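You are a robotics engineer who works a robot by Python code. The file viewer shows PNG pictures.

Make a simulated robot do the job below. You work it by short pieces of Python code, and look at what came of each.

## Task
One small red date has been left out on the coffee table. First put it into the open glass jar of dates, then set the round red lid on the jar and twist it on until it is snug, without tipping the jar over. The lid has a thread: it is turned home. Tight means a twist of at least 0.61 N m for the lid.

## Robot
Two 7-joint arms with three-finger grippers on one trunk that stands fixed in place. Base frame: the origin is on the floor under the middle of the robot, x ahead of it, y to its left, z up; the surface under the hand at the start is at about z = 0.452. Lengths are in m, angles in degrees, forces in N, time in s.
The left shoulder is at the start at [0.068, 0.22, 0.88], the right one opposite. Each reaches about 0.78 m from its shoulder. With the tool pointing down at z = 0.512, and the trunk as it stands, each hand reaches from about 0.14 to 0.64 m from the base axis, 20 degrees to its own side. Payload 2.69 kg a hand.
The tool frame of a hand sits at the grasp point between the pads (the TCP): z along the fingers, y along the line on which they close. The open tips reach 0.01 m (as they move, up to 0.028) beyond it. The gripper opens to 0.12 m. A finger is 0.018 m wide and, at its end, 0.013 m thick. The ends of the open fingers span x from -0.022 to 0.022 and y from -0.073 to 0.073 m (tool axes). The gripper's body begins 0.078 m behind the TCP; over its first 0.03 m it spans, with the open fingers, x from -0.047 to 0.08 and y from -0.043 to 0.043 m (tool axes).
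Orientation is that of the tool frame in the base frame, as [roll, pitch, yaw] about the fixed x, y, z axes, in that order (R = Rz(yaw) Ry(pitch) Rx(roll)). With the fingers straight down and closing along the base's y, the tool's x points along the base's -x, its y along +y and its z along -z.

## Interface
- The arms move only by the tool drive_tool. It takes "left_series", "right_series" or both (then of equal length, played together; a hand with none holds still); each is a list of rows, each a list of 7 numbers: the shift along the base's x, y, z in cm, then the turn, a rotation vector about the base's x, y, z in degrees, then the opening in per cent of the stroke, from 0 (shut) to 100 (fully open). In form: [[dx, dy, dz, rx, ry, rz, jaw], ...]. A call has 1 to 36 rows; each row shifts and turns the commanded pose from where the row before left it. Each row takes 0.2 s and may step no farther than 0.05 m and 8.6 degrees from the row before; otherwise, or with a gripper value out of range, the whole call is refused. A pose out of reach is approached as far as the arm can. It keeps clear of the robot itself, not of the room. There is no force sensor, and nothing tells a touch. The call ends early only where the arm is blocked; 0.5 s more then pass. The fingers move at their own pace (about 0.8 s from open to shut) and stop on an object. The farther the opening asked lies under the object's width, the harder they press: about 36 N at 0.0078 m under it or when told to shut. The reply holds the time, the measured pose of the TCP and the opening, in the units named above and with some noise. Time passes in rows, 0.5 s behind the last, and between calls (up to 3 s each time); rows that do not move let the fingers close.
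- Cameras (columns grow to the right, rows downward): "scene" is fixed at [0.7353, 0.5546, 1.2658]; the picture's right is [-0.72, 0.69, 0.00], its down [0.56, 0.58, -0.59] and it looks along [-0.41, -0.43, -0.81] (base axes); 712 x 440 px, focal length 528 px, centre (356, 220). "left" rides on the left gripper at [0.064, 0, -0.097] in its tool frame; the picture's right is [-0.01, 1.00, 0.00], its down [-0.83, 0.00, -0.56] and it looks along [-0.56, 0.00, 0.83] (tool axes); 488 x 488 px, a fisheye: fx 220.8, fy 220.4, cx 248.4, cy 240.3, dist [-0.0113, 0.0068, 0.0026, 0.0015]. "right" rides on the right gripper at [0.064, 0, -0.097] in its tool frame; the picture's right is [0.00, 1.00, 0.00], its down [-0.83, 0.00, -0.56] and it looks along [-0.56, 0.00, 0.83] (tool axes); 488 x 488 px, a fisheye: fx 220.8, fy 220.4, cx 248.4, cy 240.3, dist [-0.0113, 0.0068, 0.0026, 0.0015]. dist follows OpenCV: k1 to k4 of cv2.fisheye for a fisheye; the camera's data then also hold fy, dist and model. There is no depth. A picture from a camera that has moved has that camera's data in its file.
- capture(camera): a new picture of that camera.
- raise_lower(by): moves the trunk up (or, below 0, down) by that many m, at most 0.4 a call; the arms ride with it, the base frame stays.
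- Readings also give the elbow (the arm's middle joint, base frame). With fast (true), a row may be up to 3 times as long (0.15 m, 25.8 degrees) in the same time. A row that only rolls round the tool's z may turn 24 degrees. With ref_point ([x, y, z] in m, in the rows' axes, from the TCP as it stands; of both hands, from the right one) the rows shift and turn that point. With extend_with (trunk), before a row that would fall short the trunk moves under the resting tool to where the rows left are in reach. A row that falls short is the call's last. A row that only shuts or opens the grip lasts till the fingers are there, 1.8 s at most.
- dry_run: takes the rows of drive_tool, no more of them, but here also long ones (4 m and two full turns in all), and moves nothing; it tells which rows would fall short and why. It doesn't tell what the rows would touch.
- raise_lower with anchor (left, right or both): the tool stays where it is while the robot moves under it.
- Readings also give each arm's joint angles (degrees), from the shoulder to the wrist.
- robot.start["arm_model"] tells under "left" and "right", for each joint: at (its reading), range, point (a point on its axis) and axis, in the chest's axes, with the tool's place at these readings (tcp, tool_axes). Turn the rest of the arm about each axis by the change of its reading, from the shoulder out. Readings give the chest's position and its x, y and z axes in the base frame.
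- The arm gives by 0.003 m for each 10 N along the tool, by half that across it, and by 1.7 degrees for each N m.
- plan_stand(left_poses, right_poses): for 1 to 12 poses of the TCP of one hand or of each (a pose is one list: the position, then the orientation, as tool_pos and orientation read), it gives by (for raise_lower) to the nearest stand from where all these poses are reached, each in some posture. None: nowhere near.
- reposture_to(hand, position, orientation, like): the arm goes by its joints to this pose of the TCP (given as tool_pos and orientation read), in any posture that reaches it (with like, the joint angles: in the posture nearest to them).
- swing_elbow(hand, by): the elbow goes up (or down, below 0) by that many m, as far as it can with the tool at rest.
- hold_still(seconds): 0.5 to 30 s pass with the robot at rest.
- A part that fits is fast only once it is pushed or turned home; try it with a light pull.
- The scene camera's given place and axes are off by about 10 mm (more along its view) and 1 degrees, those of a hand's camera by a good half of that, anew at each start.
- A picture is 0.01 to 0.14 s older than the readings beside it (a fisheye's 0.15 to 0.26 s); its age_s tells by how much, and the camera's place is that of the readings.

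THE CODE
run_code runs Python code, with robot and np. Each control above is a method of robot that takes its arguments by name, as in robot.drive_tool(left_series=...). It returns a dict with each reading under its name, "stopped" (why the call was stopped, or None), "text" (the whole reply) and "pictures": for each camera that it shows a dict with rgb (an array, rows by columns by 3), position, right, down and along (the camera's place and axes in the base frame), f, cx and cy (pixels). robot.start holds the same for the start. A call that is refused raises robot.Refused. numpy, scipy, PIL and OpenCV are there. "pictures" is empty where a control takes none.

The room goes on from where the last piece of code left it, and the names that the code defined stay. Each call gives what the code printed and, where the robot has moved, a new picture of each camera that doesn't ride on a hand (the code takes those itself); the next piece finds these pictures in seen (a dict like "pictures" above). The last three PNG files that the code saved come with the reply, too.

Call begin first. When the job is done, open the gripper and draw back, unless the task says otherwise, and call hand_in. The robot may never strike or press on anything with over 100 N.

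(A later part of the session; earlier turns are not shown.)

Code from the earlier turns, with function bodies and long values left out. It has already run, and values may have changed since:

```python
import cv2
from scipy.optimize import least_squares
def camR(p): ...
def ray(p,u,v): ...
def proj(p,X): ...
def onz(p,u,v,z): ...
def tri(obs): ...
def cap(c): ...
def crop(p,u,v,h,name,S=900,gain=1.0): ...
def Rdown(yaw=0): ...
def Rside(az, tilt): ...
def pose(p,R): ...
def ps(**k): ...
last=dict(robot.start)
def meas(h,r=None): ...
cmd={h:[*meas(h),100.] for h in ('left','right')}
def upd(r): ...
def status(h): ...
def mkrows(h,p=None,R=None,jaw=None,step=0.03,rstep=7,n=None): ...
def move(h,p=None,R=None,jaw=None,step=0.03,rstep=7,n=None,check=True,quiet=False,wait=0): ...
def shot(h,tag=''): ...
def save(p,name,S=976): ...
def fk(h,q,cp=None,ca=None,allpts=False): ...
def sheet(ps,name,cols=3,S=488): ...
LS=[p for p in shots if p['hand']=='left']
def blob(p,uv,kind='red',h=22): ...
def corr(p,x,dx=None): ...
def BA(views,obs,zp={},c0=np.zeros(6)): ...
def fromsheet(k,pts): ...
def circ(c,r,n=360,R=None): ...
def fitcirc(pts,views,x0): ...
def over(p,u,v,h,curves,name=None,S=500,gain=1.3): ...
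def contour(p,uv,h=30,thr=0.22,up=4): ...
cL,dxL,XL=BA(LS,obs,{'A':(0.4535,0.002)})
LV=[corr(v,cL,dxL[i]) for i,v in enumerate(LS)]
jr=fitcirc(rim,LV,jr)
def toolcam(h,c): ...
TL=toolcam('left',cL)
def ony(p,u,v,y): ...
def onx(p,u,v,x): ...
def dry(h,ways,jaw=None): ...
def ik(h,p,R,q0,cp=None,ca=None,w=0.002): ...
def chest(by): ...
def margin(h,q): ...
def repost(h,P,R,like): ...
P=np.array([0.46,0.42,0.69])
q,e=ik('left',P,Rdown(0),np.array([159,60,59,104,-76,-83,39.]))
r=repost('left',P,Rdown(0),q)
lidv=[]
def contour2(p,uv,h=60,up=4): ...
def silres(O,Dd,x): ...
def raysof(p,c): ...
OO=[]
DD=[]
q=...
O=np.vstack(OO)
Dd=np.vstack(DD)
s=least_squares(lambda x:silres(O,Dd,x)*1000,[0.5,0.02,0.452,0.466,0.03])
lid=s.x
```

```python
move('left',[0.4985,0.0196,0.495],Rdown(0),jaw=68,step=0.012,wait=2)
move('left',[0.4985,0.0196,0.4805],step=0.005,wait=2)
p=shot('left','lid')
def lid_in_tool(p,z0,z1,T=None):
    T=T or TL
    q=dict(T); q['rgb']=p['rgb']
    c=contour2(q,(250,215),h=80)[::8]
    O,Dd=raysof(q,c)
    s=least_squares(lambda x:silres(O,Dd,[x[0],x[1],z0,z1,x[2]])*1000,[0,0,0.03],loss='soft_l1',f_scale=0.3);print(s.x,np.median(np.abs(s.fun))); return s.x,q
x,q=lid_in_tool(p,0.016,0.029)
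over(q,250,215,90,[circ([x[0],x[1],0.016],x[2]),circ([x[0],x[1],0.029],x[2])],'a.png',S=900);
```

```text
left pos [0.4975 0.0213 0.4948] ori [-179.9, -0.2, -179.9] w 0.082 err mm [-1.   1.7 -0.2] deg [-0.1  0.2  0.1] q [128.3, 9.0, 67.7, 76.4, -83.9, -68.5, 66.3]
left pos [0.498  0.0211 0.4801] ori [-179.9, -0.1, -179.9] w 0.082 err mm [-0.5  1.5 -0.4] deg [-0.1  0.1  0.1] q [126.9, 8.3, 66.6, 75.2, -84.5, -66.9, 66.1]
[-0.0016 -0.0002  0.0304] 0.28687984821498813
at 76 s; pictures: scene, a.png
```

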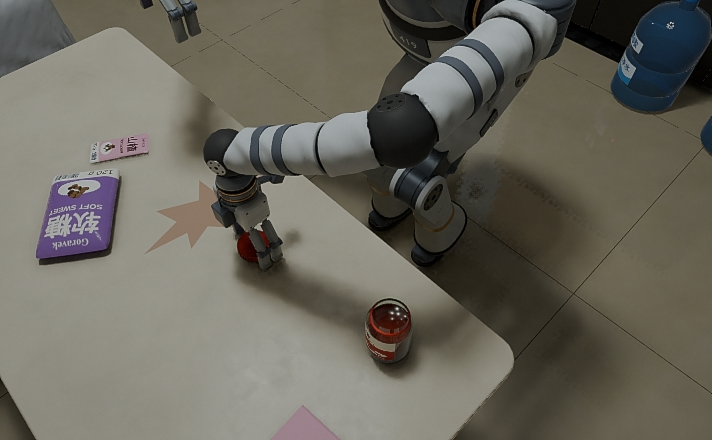

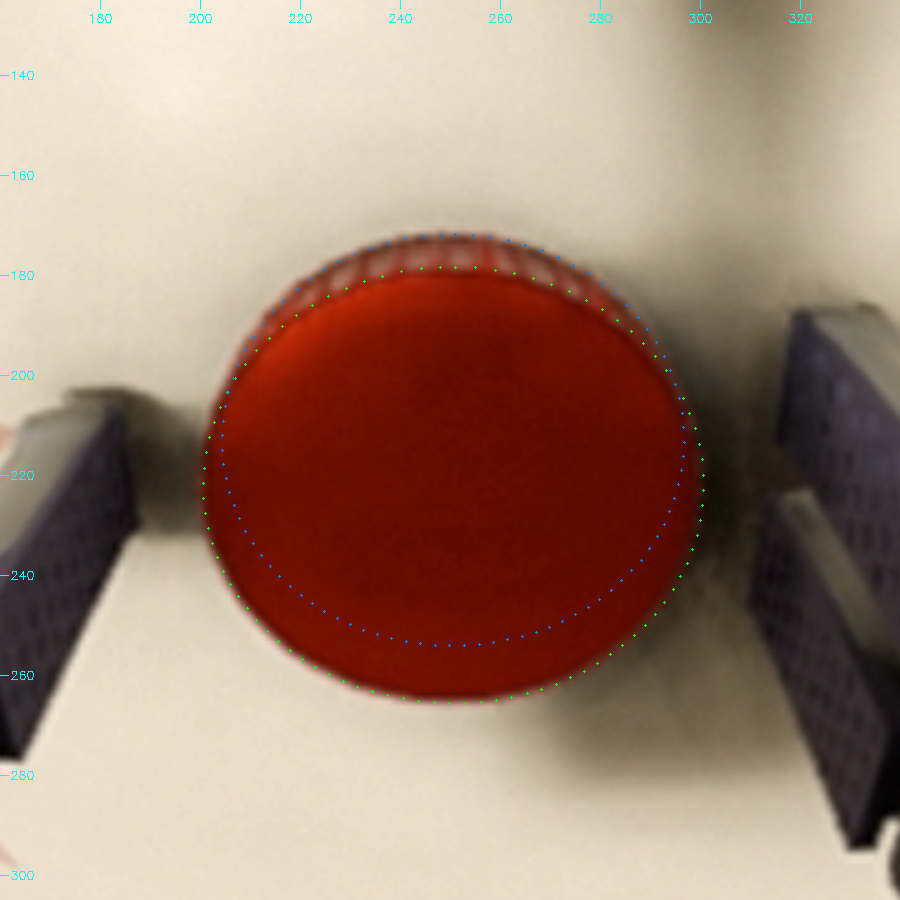

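```python
move('left',[0.5005,0.0196,0.4803],n=1,wait=1)
p=shot('left','lid');x,q=lid_in_tool(p,0.016,0.029)
move('left',jaw=55,n=1,wait=1)
move('left',jaw=40,n=1,wait=2)
p=shot('left','lid');x,q=lid_in_tool(p,0.016,0.029)
a=over(q,250,215,90,[circ([x[0],x[1],0.016],x[2]),circ([x[0],x[1],0.029],x[2])],None,S=750)
move('left',[0.5005,0.0196,0.51],step=0.008,wait=1)
p=shot('left','lid');x,q=lid_in_tool(p,0.016,0.029)
b=over(q,250,215,90,[circ([x[0],x[1],0.016],x[2]),circ([x[0],x[1],0.029],x[2])],None,S=750)
sheet([a,b],'a.png',cols=2,S=750)
lidT=x; lid_ref=p
```

```text
left pos [0.5    0.0207 0.48  ] ori [-179.8, -0.2, -179.8] w 0.082 err mm [-0.5  1.1 -0.3] deg [-0.2  0.2  0.2] q [126.8, 8.0, 66.7, 74.3, -84.3, -67.0, 65.6]
[-0.001  -0.0004  0.0304] 0.30563340091007907
left pos [0.4999 0.0206 0.4799] ori [-179.8, -0.2, -179.8] w 0.066 err mm [-0.6  1.  -0.4] deg [-0.2  0.2  0.2] q [126.8, 8.0, 66.7, 74.3, -84.3, -67.0, 65.6]
left pos [0.4999 0.0206 0.4799] ori [-179.8, -0.2, -179.8] w 0.06 err mm [-0.6  1.  -0.4] deg [-0.2  0.2  0.2] q [126.8, 8.0, 66.7, 74.3, -84.3, -67.0, 65.6]
[ 0.0008 -0.0001  0.0305] 0.3753308493898121
left pos [0.4992 0.0208 0.5107] ori [-179.8, -0.1, -179.8] w 0.06 err mm [-1.3  1.2  0.7] deg [-0.2  0.1  0.2] q [131.8, 9.4, 68.0, 78.2, -81.7, -69.7, 66.8]
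[ 0.0013 -0.      0.0305] 0.29048765331701754
at 80 s; pictures: scene, a.png
```

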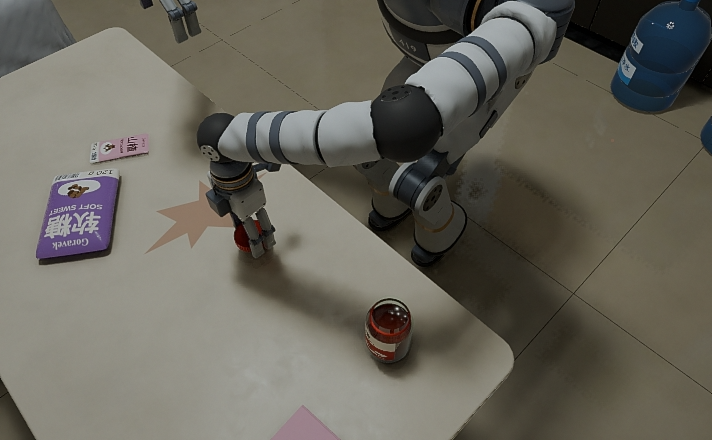

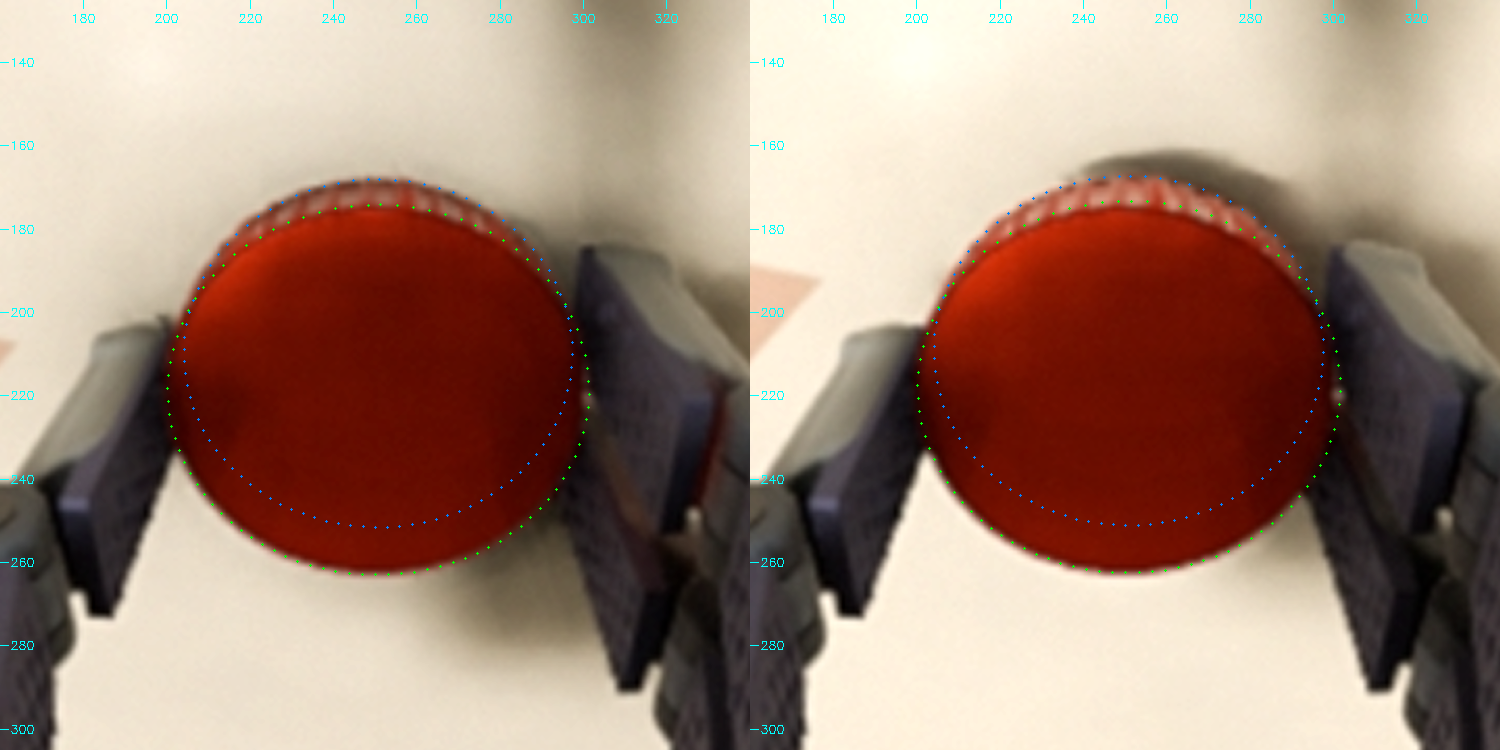

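```python
move('left',[0.5,0.05,0.63],step=0.03)
move('left',[0.50,0.40,0.63],step=0.035)
r=upd(robot.raise_lower(by=-0.07,anchor='both'));print(r['text'])
status('left');status('right')
JC=np.array([jr[0],jr[1],0.49])
for az,t in [(55,15),(70,15),(80,15),(70,25)]:
    Rg=Rside(az,t); zt=Rg.as_matrix()[:,2]
    print(az,t,dry('right',[([0.40,-0.05,0.62],Rg),(JC-zt*0.14+[0,0,0.03],Rg),(JC,Rg)]))
    print(ik('right',JC,Rg,np.array([91,-10,99,72,21,17,26.])))
```

```text
left pos [0.497  0.0494 0.631 ] ori [-179.9, -0.2, -179.8] w 0.06 err mm [-3.  -0.6  1. ] deg [-0.1  0.2  0.2] q [144.1, 17.0, 74.5, 84.8, -73.5, -81.0, 64.6]
left pos [0.5003 0.4018 0.631 ] ori [-180.0, 0.0, -179.9] w 0.06 err mm [0.3 1.8 1. ] deg [-0.  -0.   0.1] q [146.0, 61.7, 70.4, 82.5, -81.2, -87.5, 19.2]
time_s: 85.6
left_tool_pos: [0.4995, 0.4009, 0.6304]
left_orientation: [-180.0, 0.0, -179.9]
left_width: 0.06
left_joint angles: [159.0, 63.3, 74.7, 84.6, -79.3, -99.3, 20.7]
left_elbow: [0.2445, 0.4686, 0.8018]
right_tool_pos: [0.3993, -0.2837, 0.7395]
right_orientation: [180.0, 0.0, -180.0]
right_width: 0.1199
right_joint angles: [166.0, 60.7, 93.9, 107.9, 117.5, 115.1, -125.9]
right_elbow: [0.2411, -0.4607, 0.832]
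trunk travel left (down, up): [-0.115, 0.323]
chest position: [0.0858, 0.0004, 0.7537]
chest axes: [[0.7331, 0.0, -0.6801], [0.0, 1.0, 0.0], [0.6801, 0.0, 0.7331]]
left pos [0.4995 0.4009 0.6304] ori [-180.0, 0.0, -179.9] w 0.06 err mm [-0.5  0.9  0.4] deg [-0.  -0.   0.1] q [159.0, 63.3, 74.7, 84.6, -79.3, -99.3, 20.7]
right pos [ 0.3993 -0.2837  0.7395] ori [180.0, 0.0, -180.0] w 0.1199 err mm [-0.7 -3.7 -0.5] deg [0. 0. 0.] q [166.0, 60.7, 93.9, 107.9, 117.5, 115.1, -125.9]
55 15 right hand would fall short: row 1, 2, 3 (row 1: joint 4 at its end (1 is at the shoulder); short by 0.038 m and 20.0 degrees; another posture of the arm reaches the last pose; with extend_with the robot looks for a place from which the rows are in reach)
(array([ 74.2074, -16.2169, 110.7586,  77.5295, -10.1946,  33.4579,
        34.9188]), np.float64(0.00014699020209981952))
70 15 every row is in reach
(array([ 90.544 ,  -9.3712, 100.1205,  74.3851,  19.7983,  19.8373,
        26.3346]), np.float64(1.5151472695247092e-05))
80 15 every row is in reach
(array([108.2875,  -8.9932,  80.9035,  67.9195,  33.6452,   2.2266,
        35.5739]), np.float64(0.00019373042240246132))
70 25 every row is in reach
(array([ 98.5809, -10.9871,  96.8258,  75.0417,  30.7003,  30.8296,
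        25.829 ]), np.float64(4.86899231794486e-05))
at 86 s; pictures: scene
```

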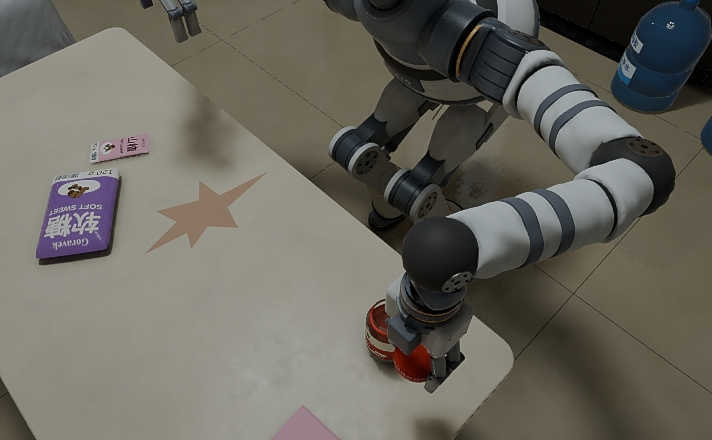

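```python
Rg=Rside(75,15)
move('right',[0.43,0.0,0.64],Rg,step=0.03,rstep=6)
move('right',[0.42,0.13,0.60],Rg,wait=3)
print(last['right_elbow'])
pr=shot('right','side');save(pr,'a.png')
pl=shot('left','viewR');save(pl,'b.png')
sc=cap('scene');crop(sc,290,190,130,'c.png',gain=1.6);
```

```text
right pos [ 0.4308 -0.0033  0.6382] ori [-179.2, -75.0, 74.2] w 0.1199 err mm [ 0.8 -3.3 -1.8] deg [ 0.05  0.2  -0.03] q [145.2, 57.5, 66.1, 132.7, 126.4, 0.8, -40.7]
right pos [0.4196 0.1254 0.5978] ori [-179.7, -75.0, 74.7] w 0.1199 err mm [-0.4 -4.6 -2.2] deg [ 0.02  0.07 -0.01] q [152.2, 20.8, 52.7, 125.5, 142.2, -29.4, -43.7]
[0.3745, -0.3009, 0.81]
at 92 s; pictures: scene, a.png, b.png, c.png
```

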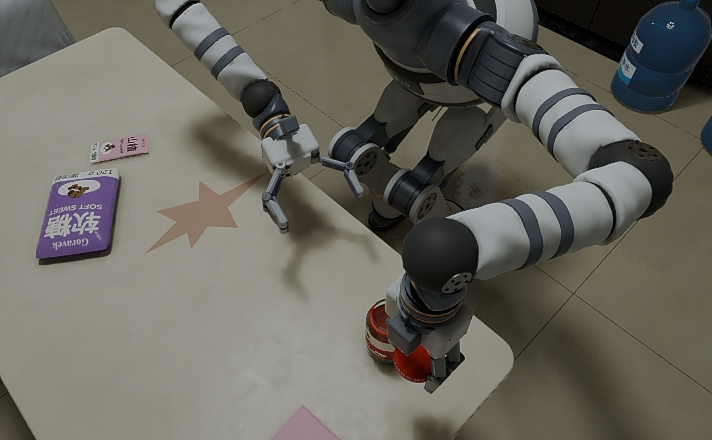

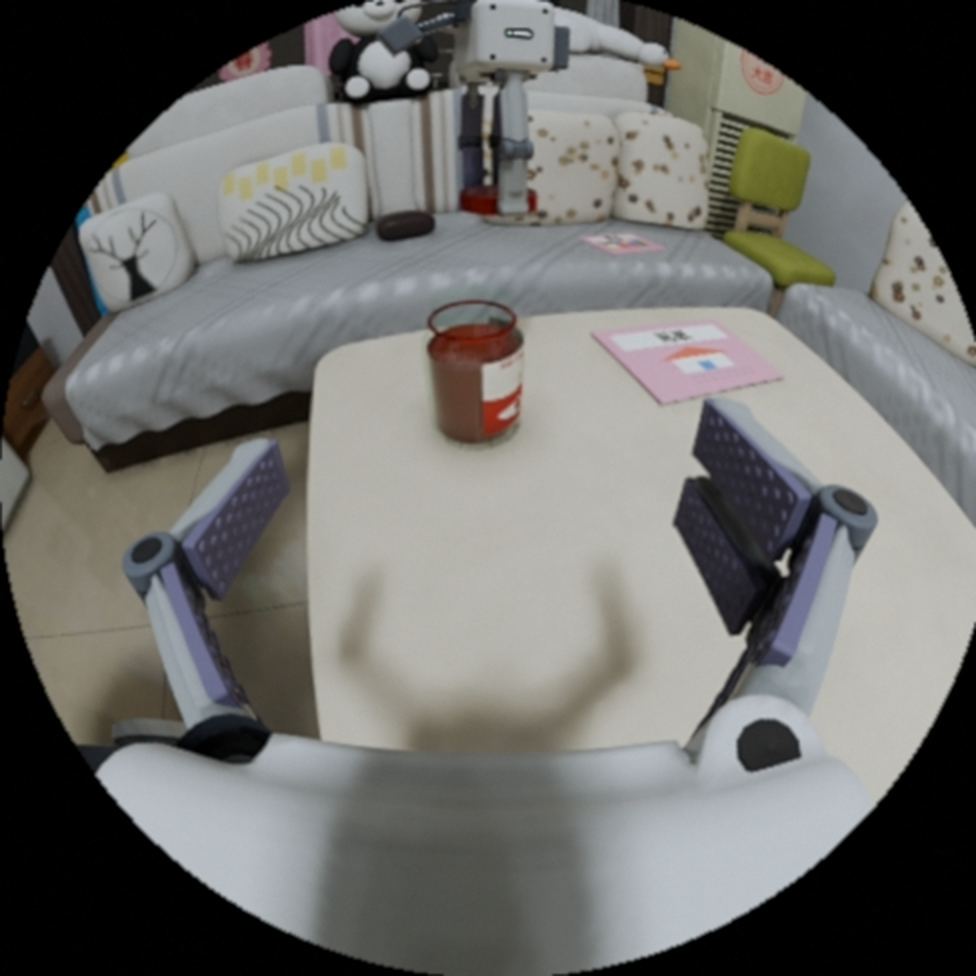

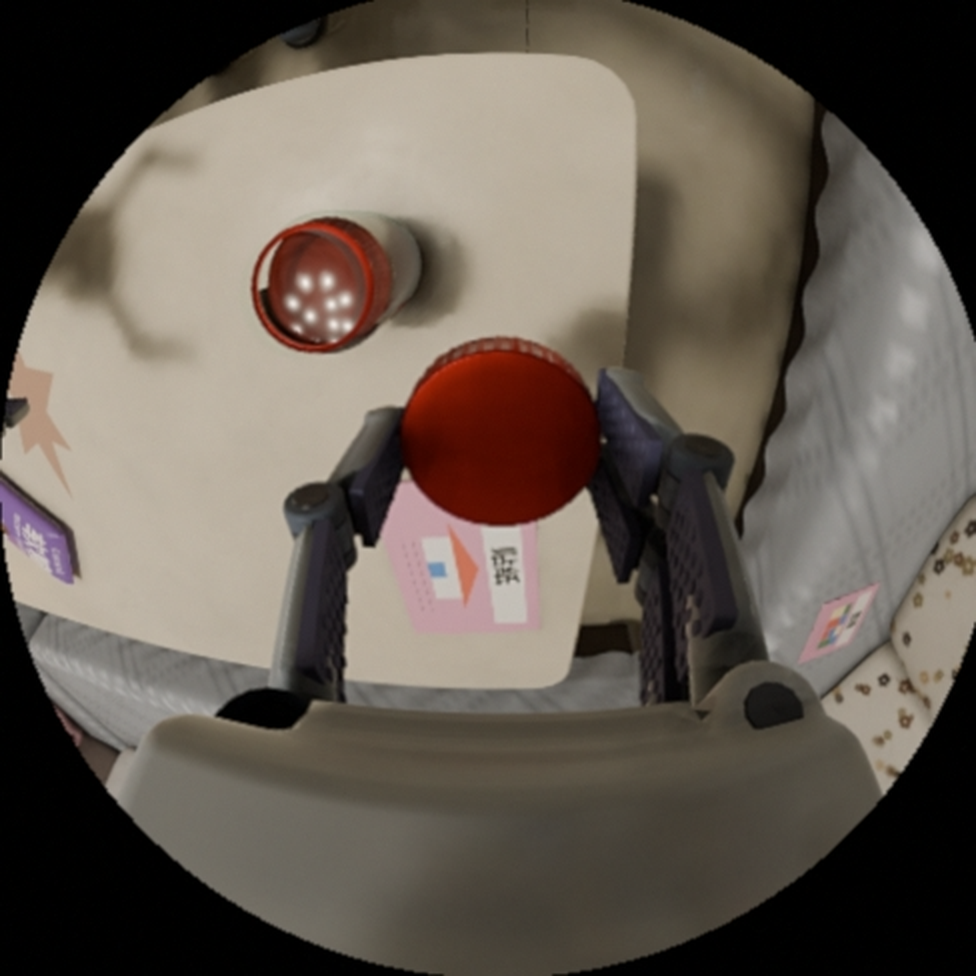

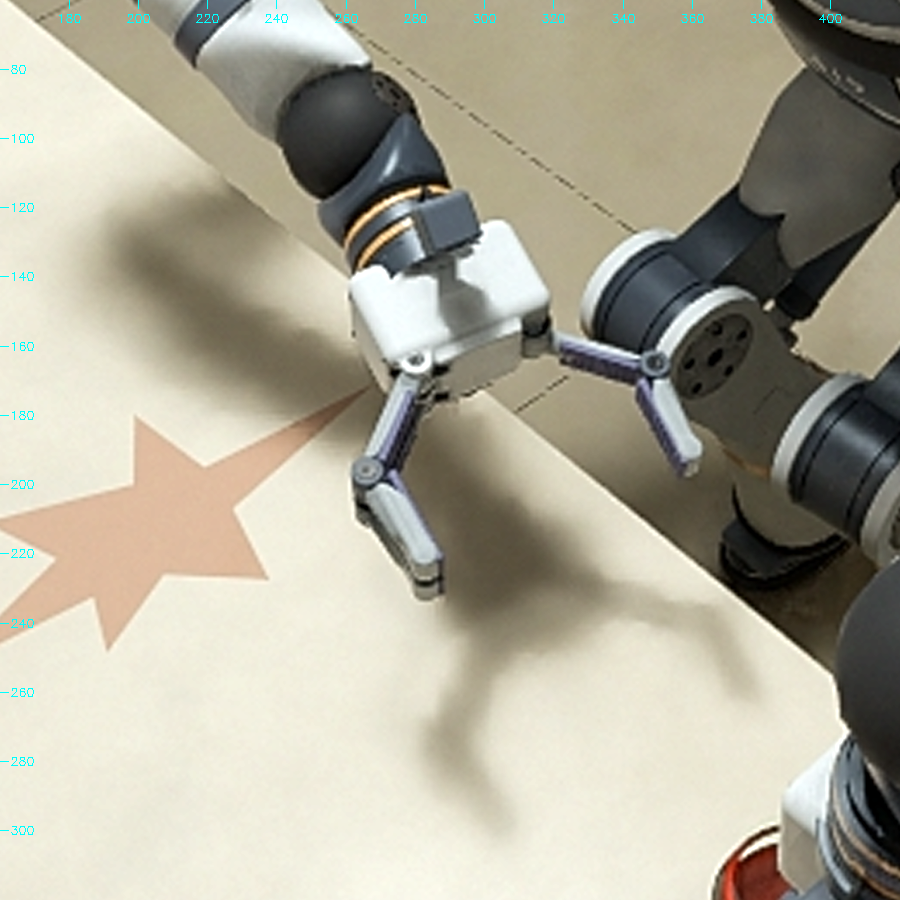

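```python
def dry2(lw,rw,lj=None,rj=None):
    out={}
    for h,ways,j in(('left',lw,lj),('right',rw,rj)):
        sv=list(cmd[h]); rows=[]
        for p,R in ways:
            r,t=mkrows(h,p,R,j,n=1); rows+=r; cmd[h]=t
        cmd[h]=sv; out[h+'_series']=rows
    return robot.dry_run(**out)['text']
for az,t in [(75,8),(80,8),(70,8),(75,12)]:
    Rg=Rside(az,t); zt=Rg.as_matrix()[:,2]; G=np.array([jr[0],jr[1],0.50])-zt*0.008
    rw=[(G-zt*0.12+[0,0,0.02],Rg),(G,Rg)]+[(G,Rg)]*7
    lw=[(None,None),(None,None),([jr[0],jr[1],0.62],Rdown(100))]+[([jr[0],jr[1],0.572],Rdown(y)) for y in (100,40,-20,-80,-140,-190)]
    print(az,t,dry2(lw,rw))
crop(pr,250,60,70,'a.png',gain=1.2);
```

```text
75 8 every row is in reach
80 8 every row is in reach
70 8 every row is in reach
75 12 every row is in reach
at 92 s; pictures: scene, a.png
```

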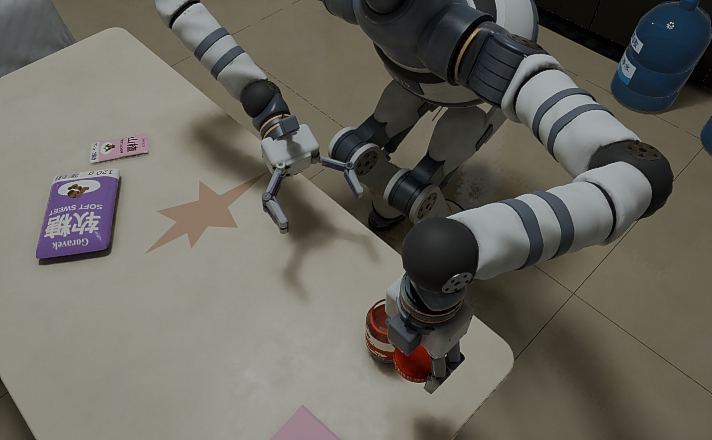

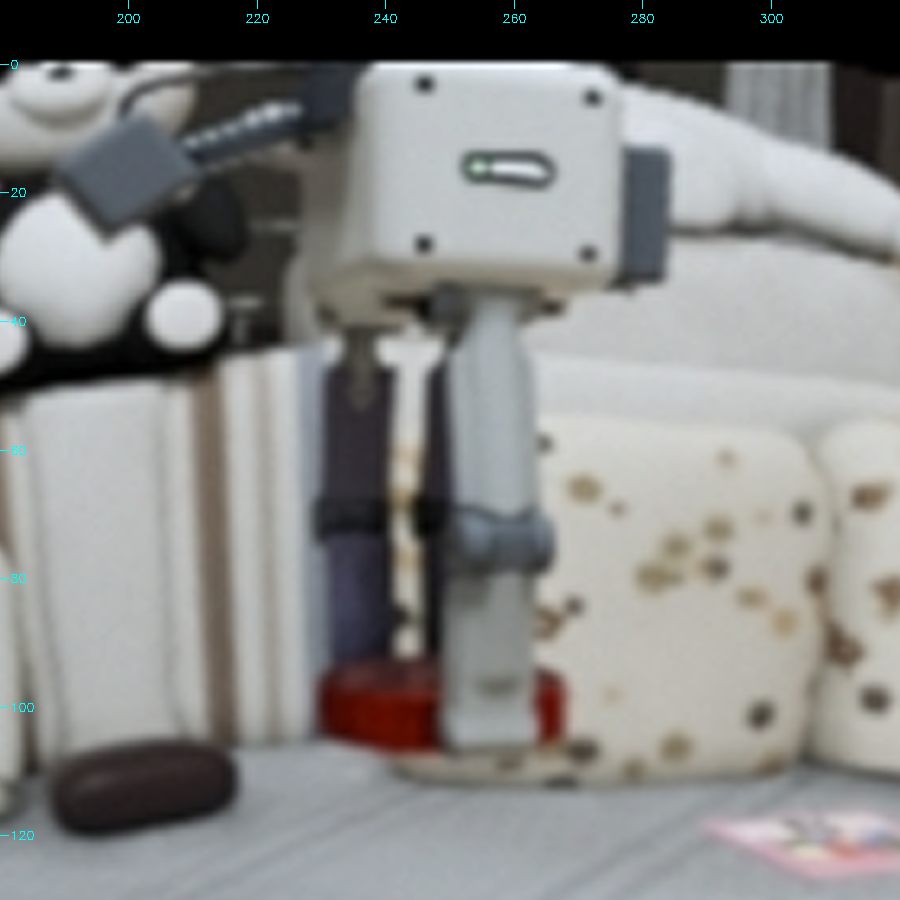

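```python
Rg=Rside(75,9); zt=Rg.as_matrix()[:,2]; G=np.array([jr[0],jr[1],0.50])-zt*0.007
zh=np.array([zt[0],zt[1],0]);zh/=np.linalg.norm(zh)
move('right',G-zh*0.12+[0,0,0.035],Rg,step=0.02,wait=2)
shot('right','app')
move('right',G-zh*0.07+[0,0,0.004],Rg,step=0.012,wait=3)
print(last['right_elbow'])
pr=shot('right','app');save(pr,'a.png')
pl=shot('left','viewR');save(pl,'b.png')
```

```text
right pos [0.4244 0.1912 0.5344] ori [-179.1, -80.9, 74.7] w 0.1199 err mm [-1.1 -1.6 -1.7] deg [-0.06  0.16  0.59] q [134.0, 8.8, 54.7, 108.8, 131.2, -35.4, -42.5]
right pos [0.4381 0.2384 0.5028] ori [-179.0, -80.9, 74.6] w 0.1199 err mm [-0.3 -2.7 -2.3] deg [-0.06  0.18  0.59] q [127.3, 0.0, 56.1, 94.4, 128.0, -32.5, -39.0]
[0.392, -0.1962, 0.6895]
at 95 s; pictures: scene, a.png, b.png
```

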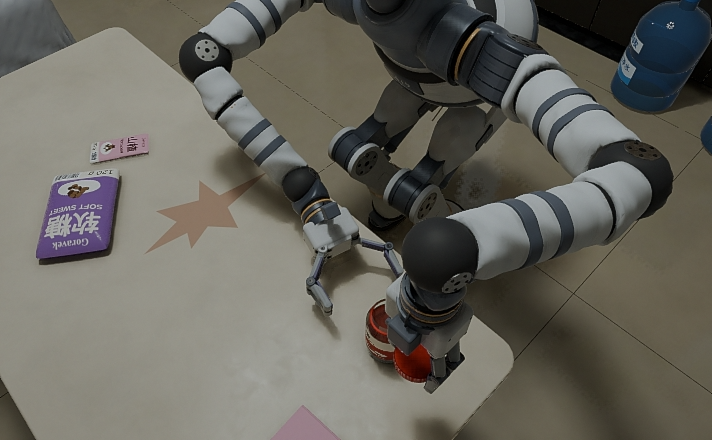

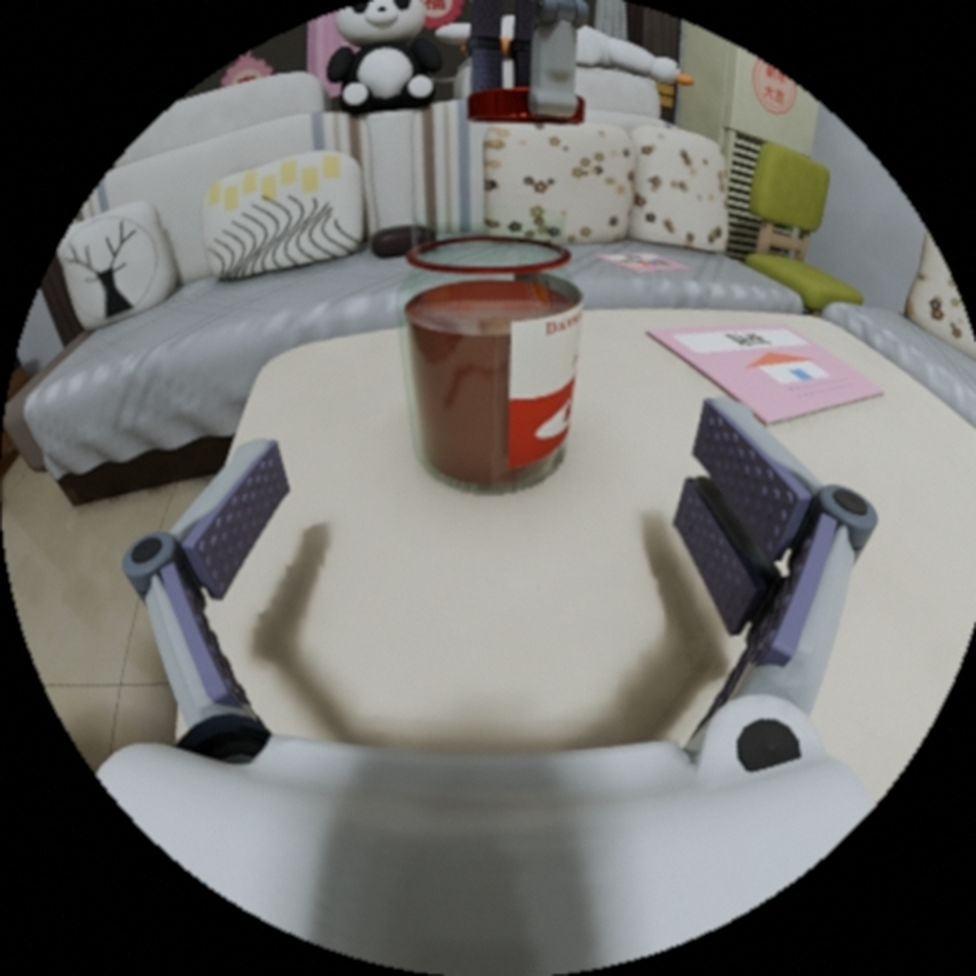

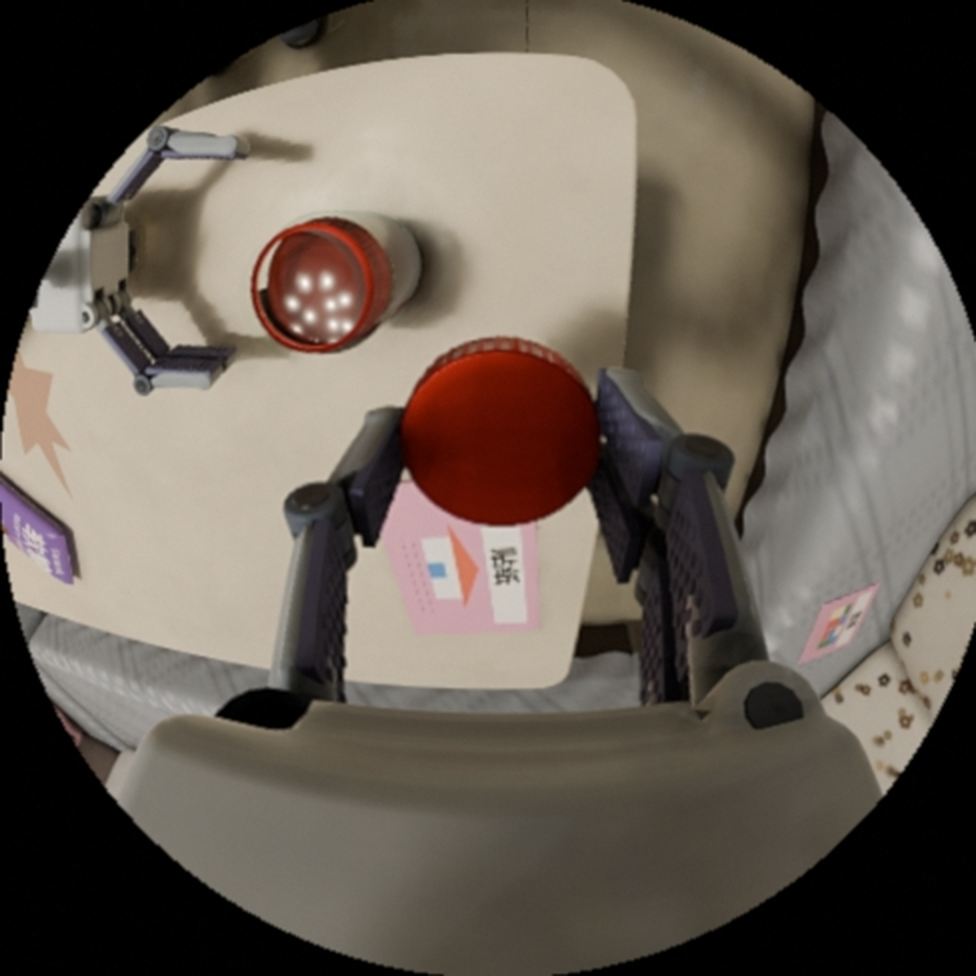

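```python
sheet([crop(pr,140,240,35,None,S=600,gain=1.3),crop(pr,350,230,40,None,S=600,gain=1.3),crop(pr,245,150,55,None,S=600,gain=1.3),crop(pr,380,185,70,None,S=600,gain=1.2)],'a.png',cols=2,S=600)
```

```text
at 95 s; pictures: a.png
```

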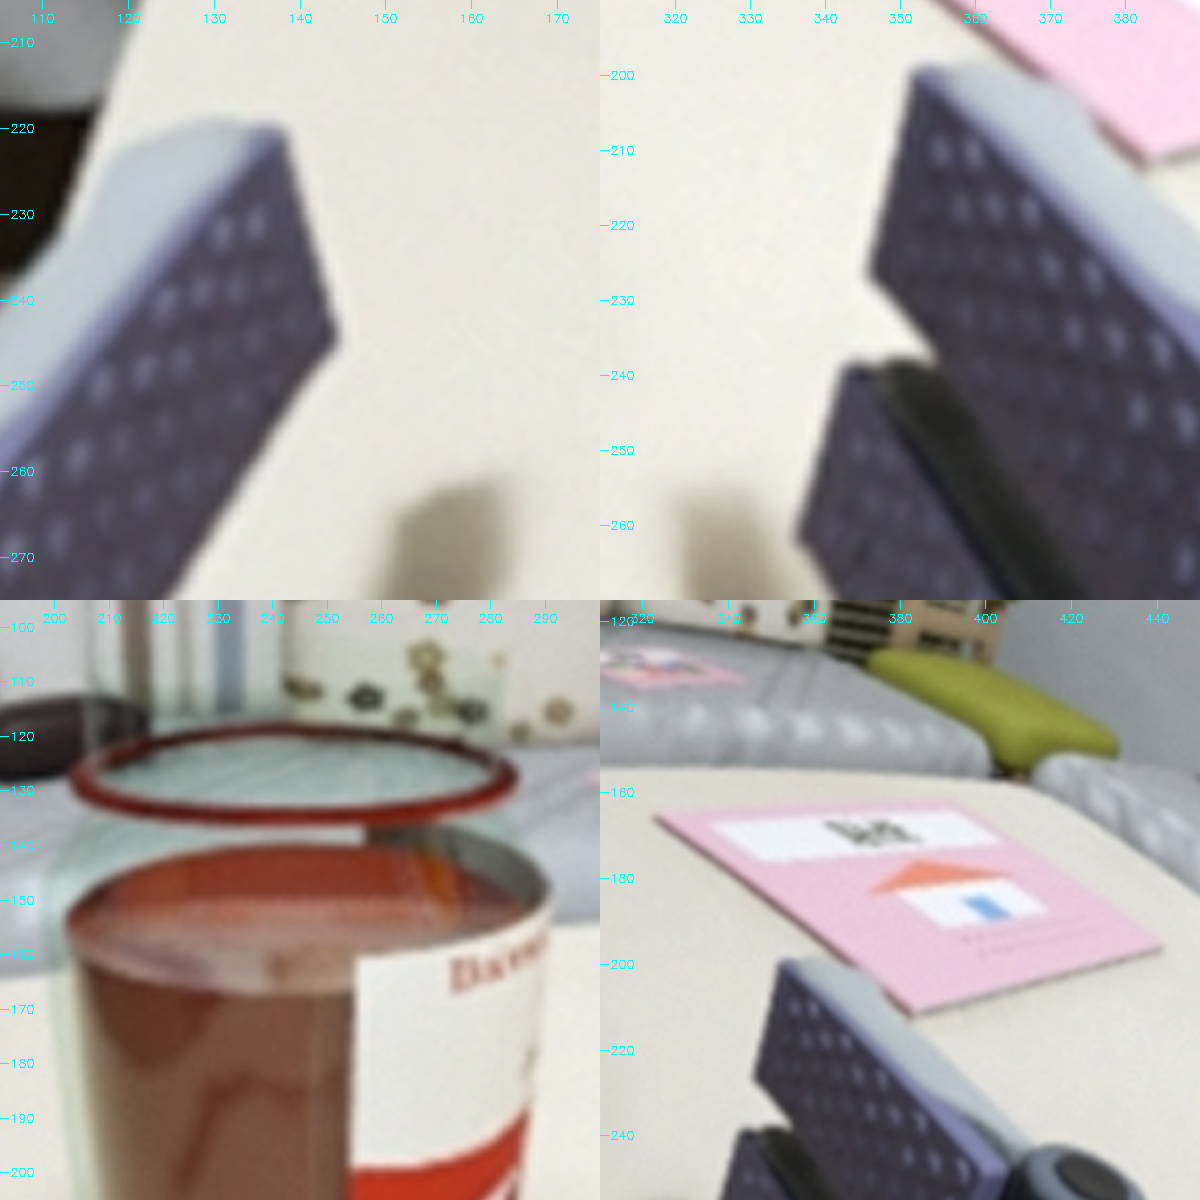

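```python
TR0=toolcam('right',np.zeros(6))
tips=[((138.3,219.6),(0.0085,-.06,.0095)),((144.7,244.8),(-0.0085,-.06,.0095)),((352,198.8),(0.0217,.06,.0098)),((345.7,226.5),(0.0044,.06,.0098)),((342.5,238.5),(-0.0044,.06,.0098)),((336.3,262),(-0.0215,.06,.0098))]
ringR=[(204.8,127.6),(283,127),(244,134.7),(244,119),(220,132.8),(268,132.3)]
wpts=[((383,210.8),XL['A']),((323,165.5),XL['B']),((399.7,186.7),XL['blue'])]
def ringres(q,pts,c,r):
    C=proj(q,circ(c,r,1440)); return [np.min(np.hypot(*(C-np.array(a)).T)) for a in pts]
def res(x):
    T=corr(TR0,x[:6]); q=corr(pr,x[:6],x[6:12])
    r=[(proj(T,np.array(X))[0]-uv)/0.6 for uv,X in tips]+[(proj(q,X)[0]-uv)/1.2 for uv,X in wpts]
    return np.r_[np.ravel(r),np.array(ringres(q,ringR,jr[:3],jr[3]))/0.6,x[:3]/0.004,x[3:6]/0.008,x[6:9]/0.0012,x[9:]/0.002]
s=least_squares(res,np.zeros(12),x_scale=0.001,diff_step=None); cR=s.x[:6]; print(s.x[:3]*1000,np.degrees(s.x[3:6]),s.x[6:]*1000,np.round(s.fun,1))
TR=corr(TR0,cR)
qr=corr(pr,cR,s.x[6:12])
over(qr,245,170,90,[circ(jr[:3],jr[3]),circ([jr[0],jr[1],0.557],0.027),circ([jr[0],jr[1],0.451],0.035)],'a.png',S=900)
# jar centre in right tool frame as the camera sees it
Cw=np.array([jr[0],jr[1],0.5]); Xc=camR(qr)@(Cw-qr['position']); print(camR(TR).T@Xc+TR['position'], meas('right')[1].inv().apply(Cw-meas('right')[0]))
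```

```text
[3.0646 1.2482 3.2497] [0.7504 0.3536 0.0032] [ 0.0148 -2.0581 -1.9207 -0.4176 -0.4528 -0.2693] [-0.1  0.4  0.  -0.9  0.1  0.2  0.1 -0.4 -0.   0.9 -0.2 -1.   0.6  0.9
 -0.2 -0.1  0.2 -1.4  0.7  0.8  0.4  1.   0.9  1.3  0.8  0.3  0.8  1.6
  0.8  0.   0.  -1.7 -1.6 -0.2 -0.2 -0.1]
[0.012  0.0003 0.0808] [0.0098 0.0004 0.0791]
at 95 s; pictures: a.png
```

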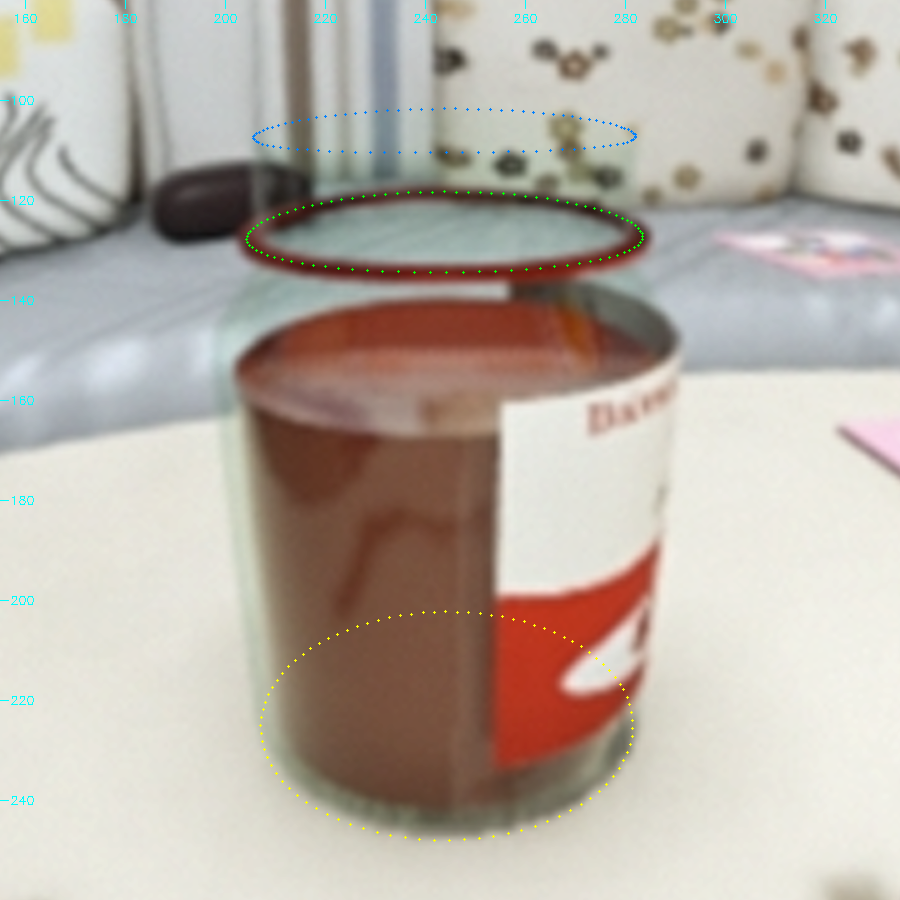

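```python
move('right',G+zh*0.002+[0,0,0.0025],Rg,step=0.01,wait=3)
print(meas('right')[1].inv().apply(Cw-meas('right')[0]))
pr=shot('right','app')
def ringfit_tool(p,T,c0,h=None):
    pass
qr=corr(pr,cR)
a=over(qr,245,180,130,[circ(jr[:3],jr[3]),circ([jr[0],jr[1],0.557],0.027),circ([jr[0],jr[1],0.451],0.035)],None,S=800)
pl=shot('left','viewR');b=over(corr(pl,cL),140,140,100,[circ(jr[:3],jr[3])],None,S=800)
sheet([a,b],'a.png',cols=2,S=800)
```

```text
right pos [0.4565 0.3088 0.5012] ori [-179.1, -80.8, 74.4] w 0.1199 err mm [-0.6 -1.9 -2.4] deg [-0.16  0.19  0.29] q [122.2, -11.6, 60.6, 75.1, 124.8, -24.4, -33.9]
[-0.0001  0.0001  0.007 ]
at 98 s; pictures: scene, a.png
```

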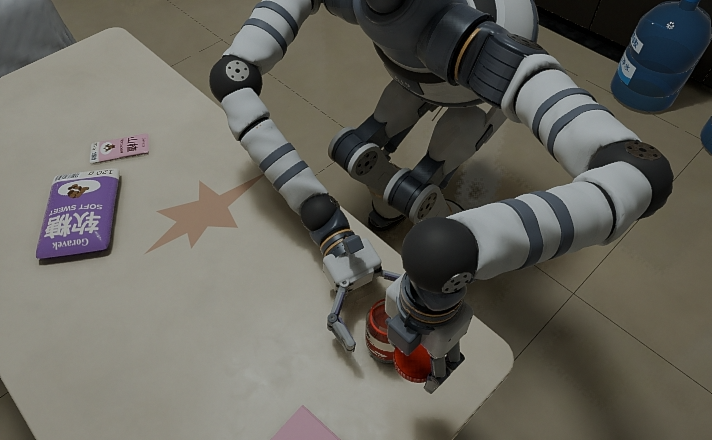

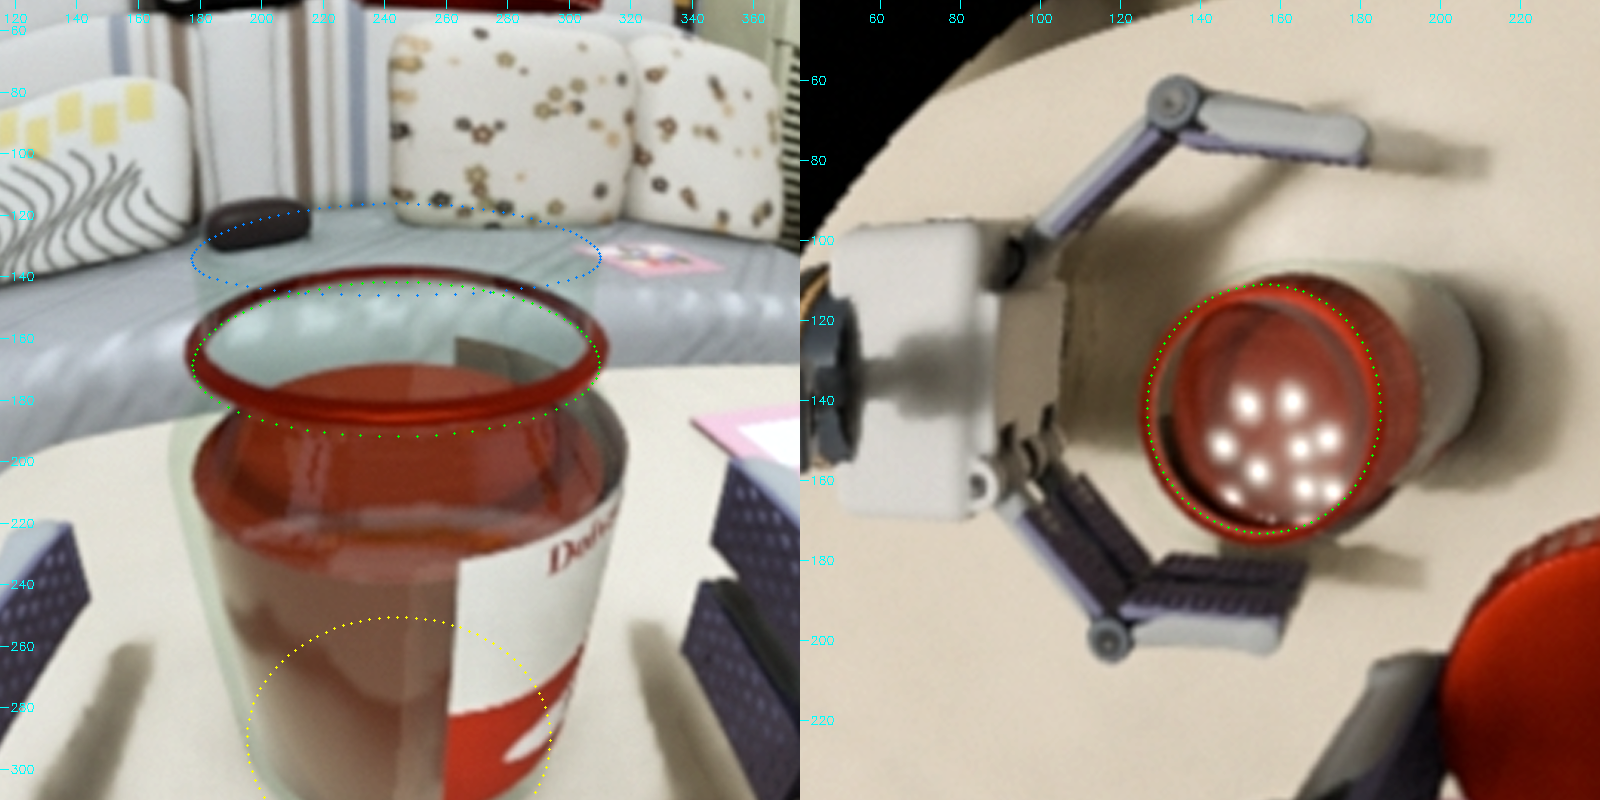

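```python
pr_before=pr; pl_before=pl
move('right',jaw=66,n=1,wait=1)
move('right',jaw=57,n=1,wait=1)
move('right',jaw=45,n=1,wait=3)
pr=shot('right','hold');qr=corr(pr,cR)
a=over(qr,245,200,130,[circ(jr[:3],jr[3]),circ([jr[0],jr[1],0.557],0.027)],None,S=800)
pl=shot('left','viewR');b=over(corr(pl,cL),140,140,100,[circ(jr[:3],jr[3])],None,S=800)
sheet([a,b],'a.png',cols=2,S=800)
```

```text
right pos [0.4566 0.3087 0.5013] ori [-179.2, -80.8, 74.5] w 0.0791 err mm [-0.5 -2.  -2.3] deg [-0.16  0.17  0.29] q [122.2, -11.6, 60.6, 75.1, 124.8, -24.4, -33.9]
right pos [0.4563 0.3086 0.5013] ori [-179.0, -80.8, 74.4] w 0.0709 err mm [-0.8 -2.1 -2.3] deg [-0.15  0.21  0.39] q [122.2, -11.5, 60.6, 75.1, 124.6, -24.3, -33.8]
right pos [0.4564 0.3086 0.5013] ori [-179.1, -80.8, 74.2] w 0.0709 err mm [-0.7 -2.1 -2.3] deg [-0.16  0.19  0.09] q [122.3, -11.6, 60.4, 75.3, 125.3, -24.6, -34.2]
at 101 s; pictures: scene, a.png
```

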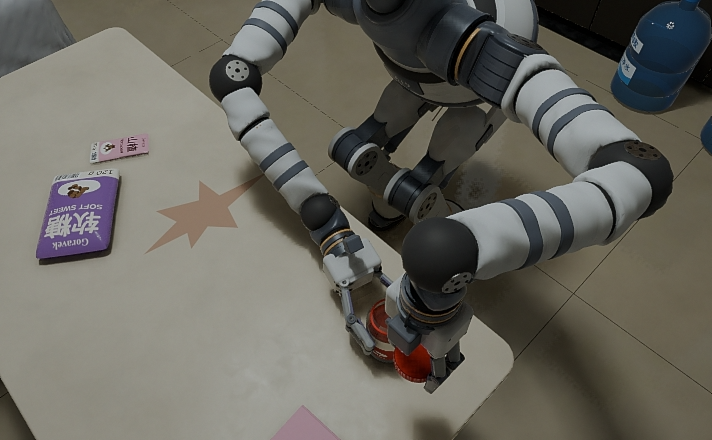

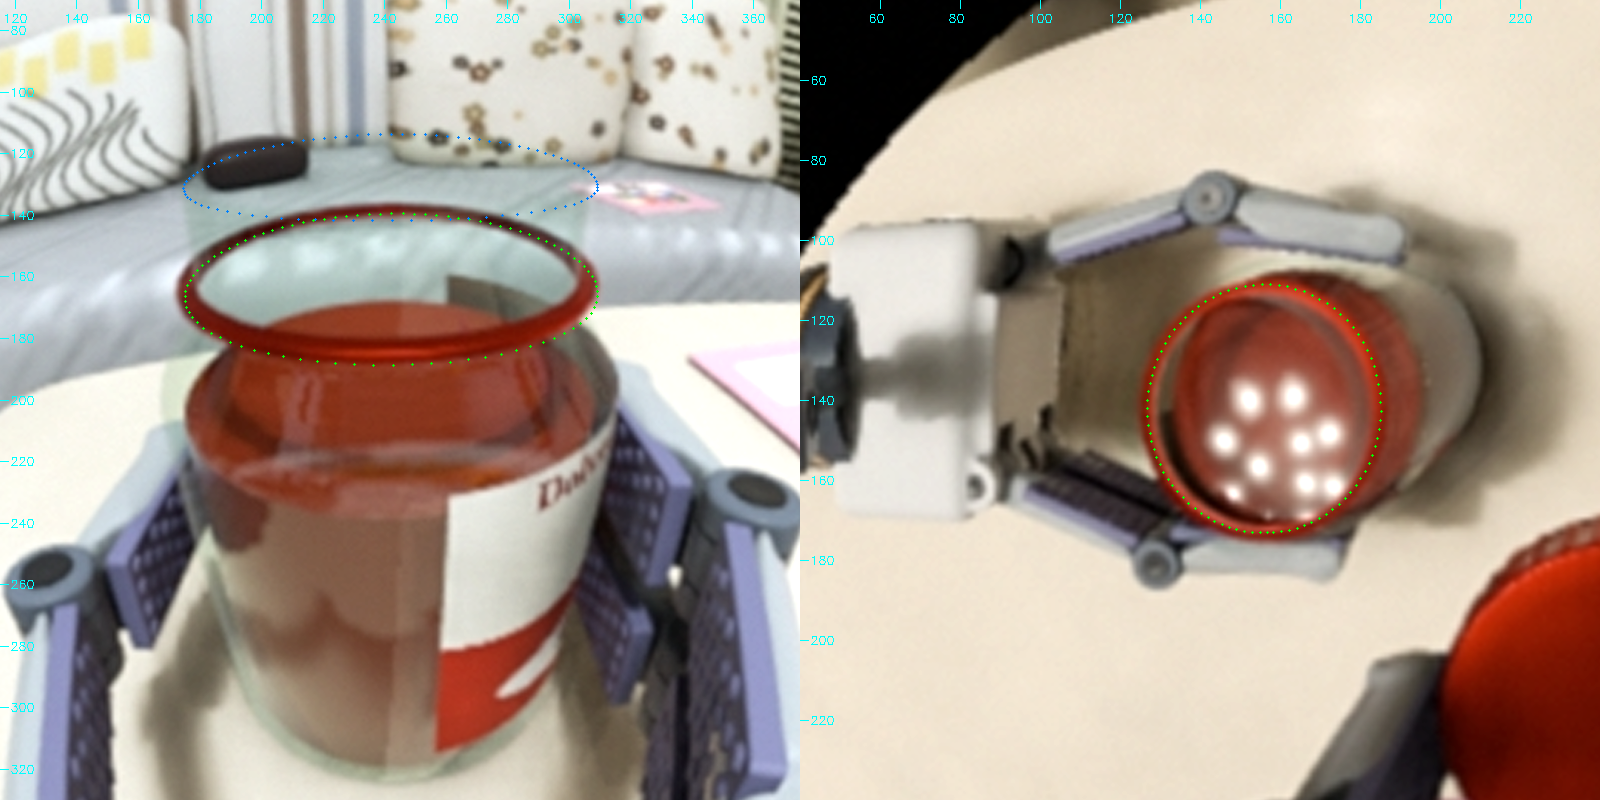

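```python
JX=np.array([jr[0]-0.0007,jr[1]+0.0002])
move('left',[0.49,0.38,0.63],Rdown(110),rstep=8)
move('left',[JX[0],JX[1],0.62],step=0.02)
move('left',[JX[0],JX[1],0.594],step=0.007,wait=3)
status('right')
pr=shot('right','hover');pl=shot('left','hover')
qr=corr(pr,cR);ql=corr(pl,cL)
a=crop(qr,243,130,95,None,S=800,gain=1.2)
b=over(ql,250,205,95,[circ([*JX,jr[2]],jr[3])],None,S=800)
sheet([a,b],'a.png',cols=2,S=800)
```

```text
left pos [0.4914 0.3832 0.6308] ori [179.9, 0.2, -70.0] w 0.06 err mm [1.4 3.2 0.8] deg [0.15 0.16 0.  ] q [162.5, 63.9, 73.6, 90.1, -77.6, -100.0, 135.4]
left pos [0.4581 0.318  0.6221] ori [-179.8, -0.1, -69.8] w 0.06 err mm [0.5 2.4 2.1] deg [-0.03 -0.22  0.2 ] q [158.6, 64.4, 77.2, 105.8, -76.7, -97.1, 151.2]
left pos [0.4578 0.3182 0.5959] ori [-179.9, -0.2, -69.8] w 0.06 err mm [0.2 2.6 1.9] deg [-0.15 -0.16  0.2 ] q [156.4, 65.5, 75.2, 107.5, -78.8, -93.5, 151.3]
right pos [0.4563 0.3089 0.5013] ori [-179.1, -80.8, 74.2] w 0.0709 err mm [-0.8 -1.8 -2.3] deg [-0.16  0.19  0.09] q [120.3, -11.7, 60.8, 73.5, 122.4, -23.9, -32.6]
at 107 s; pictures: scene, a.png
```

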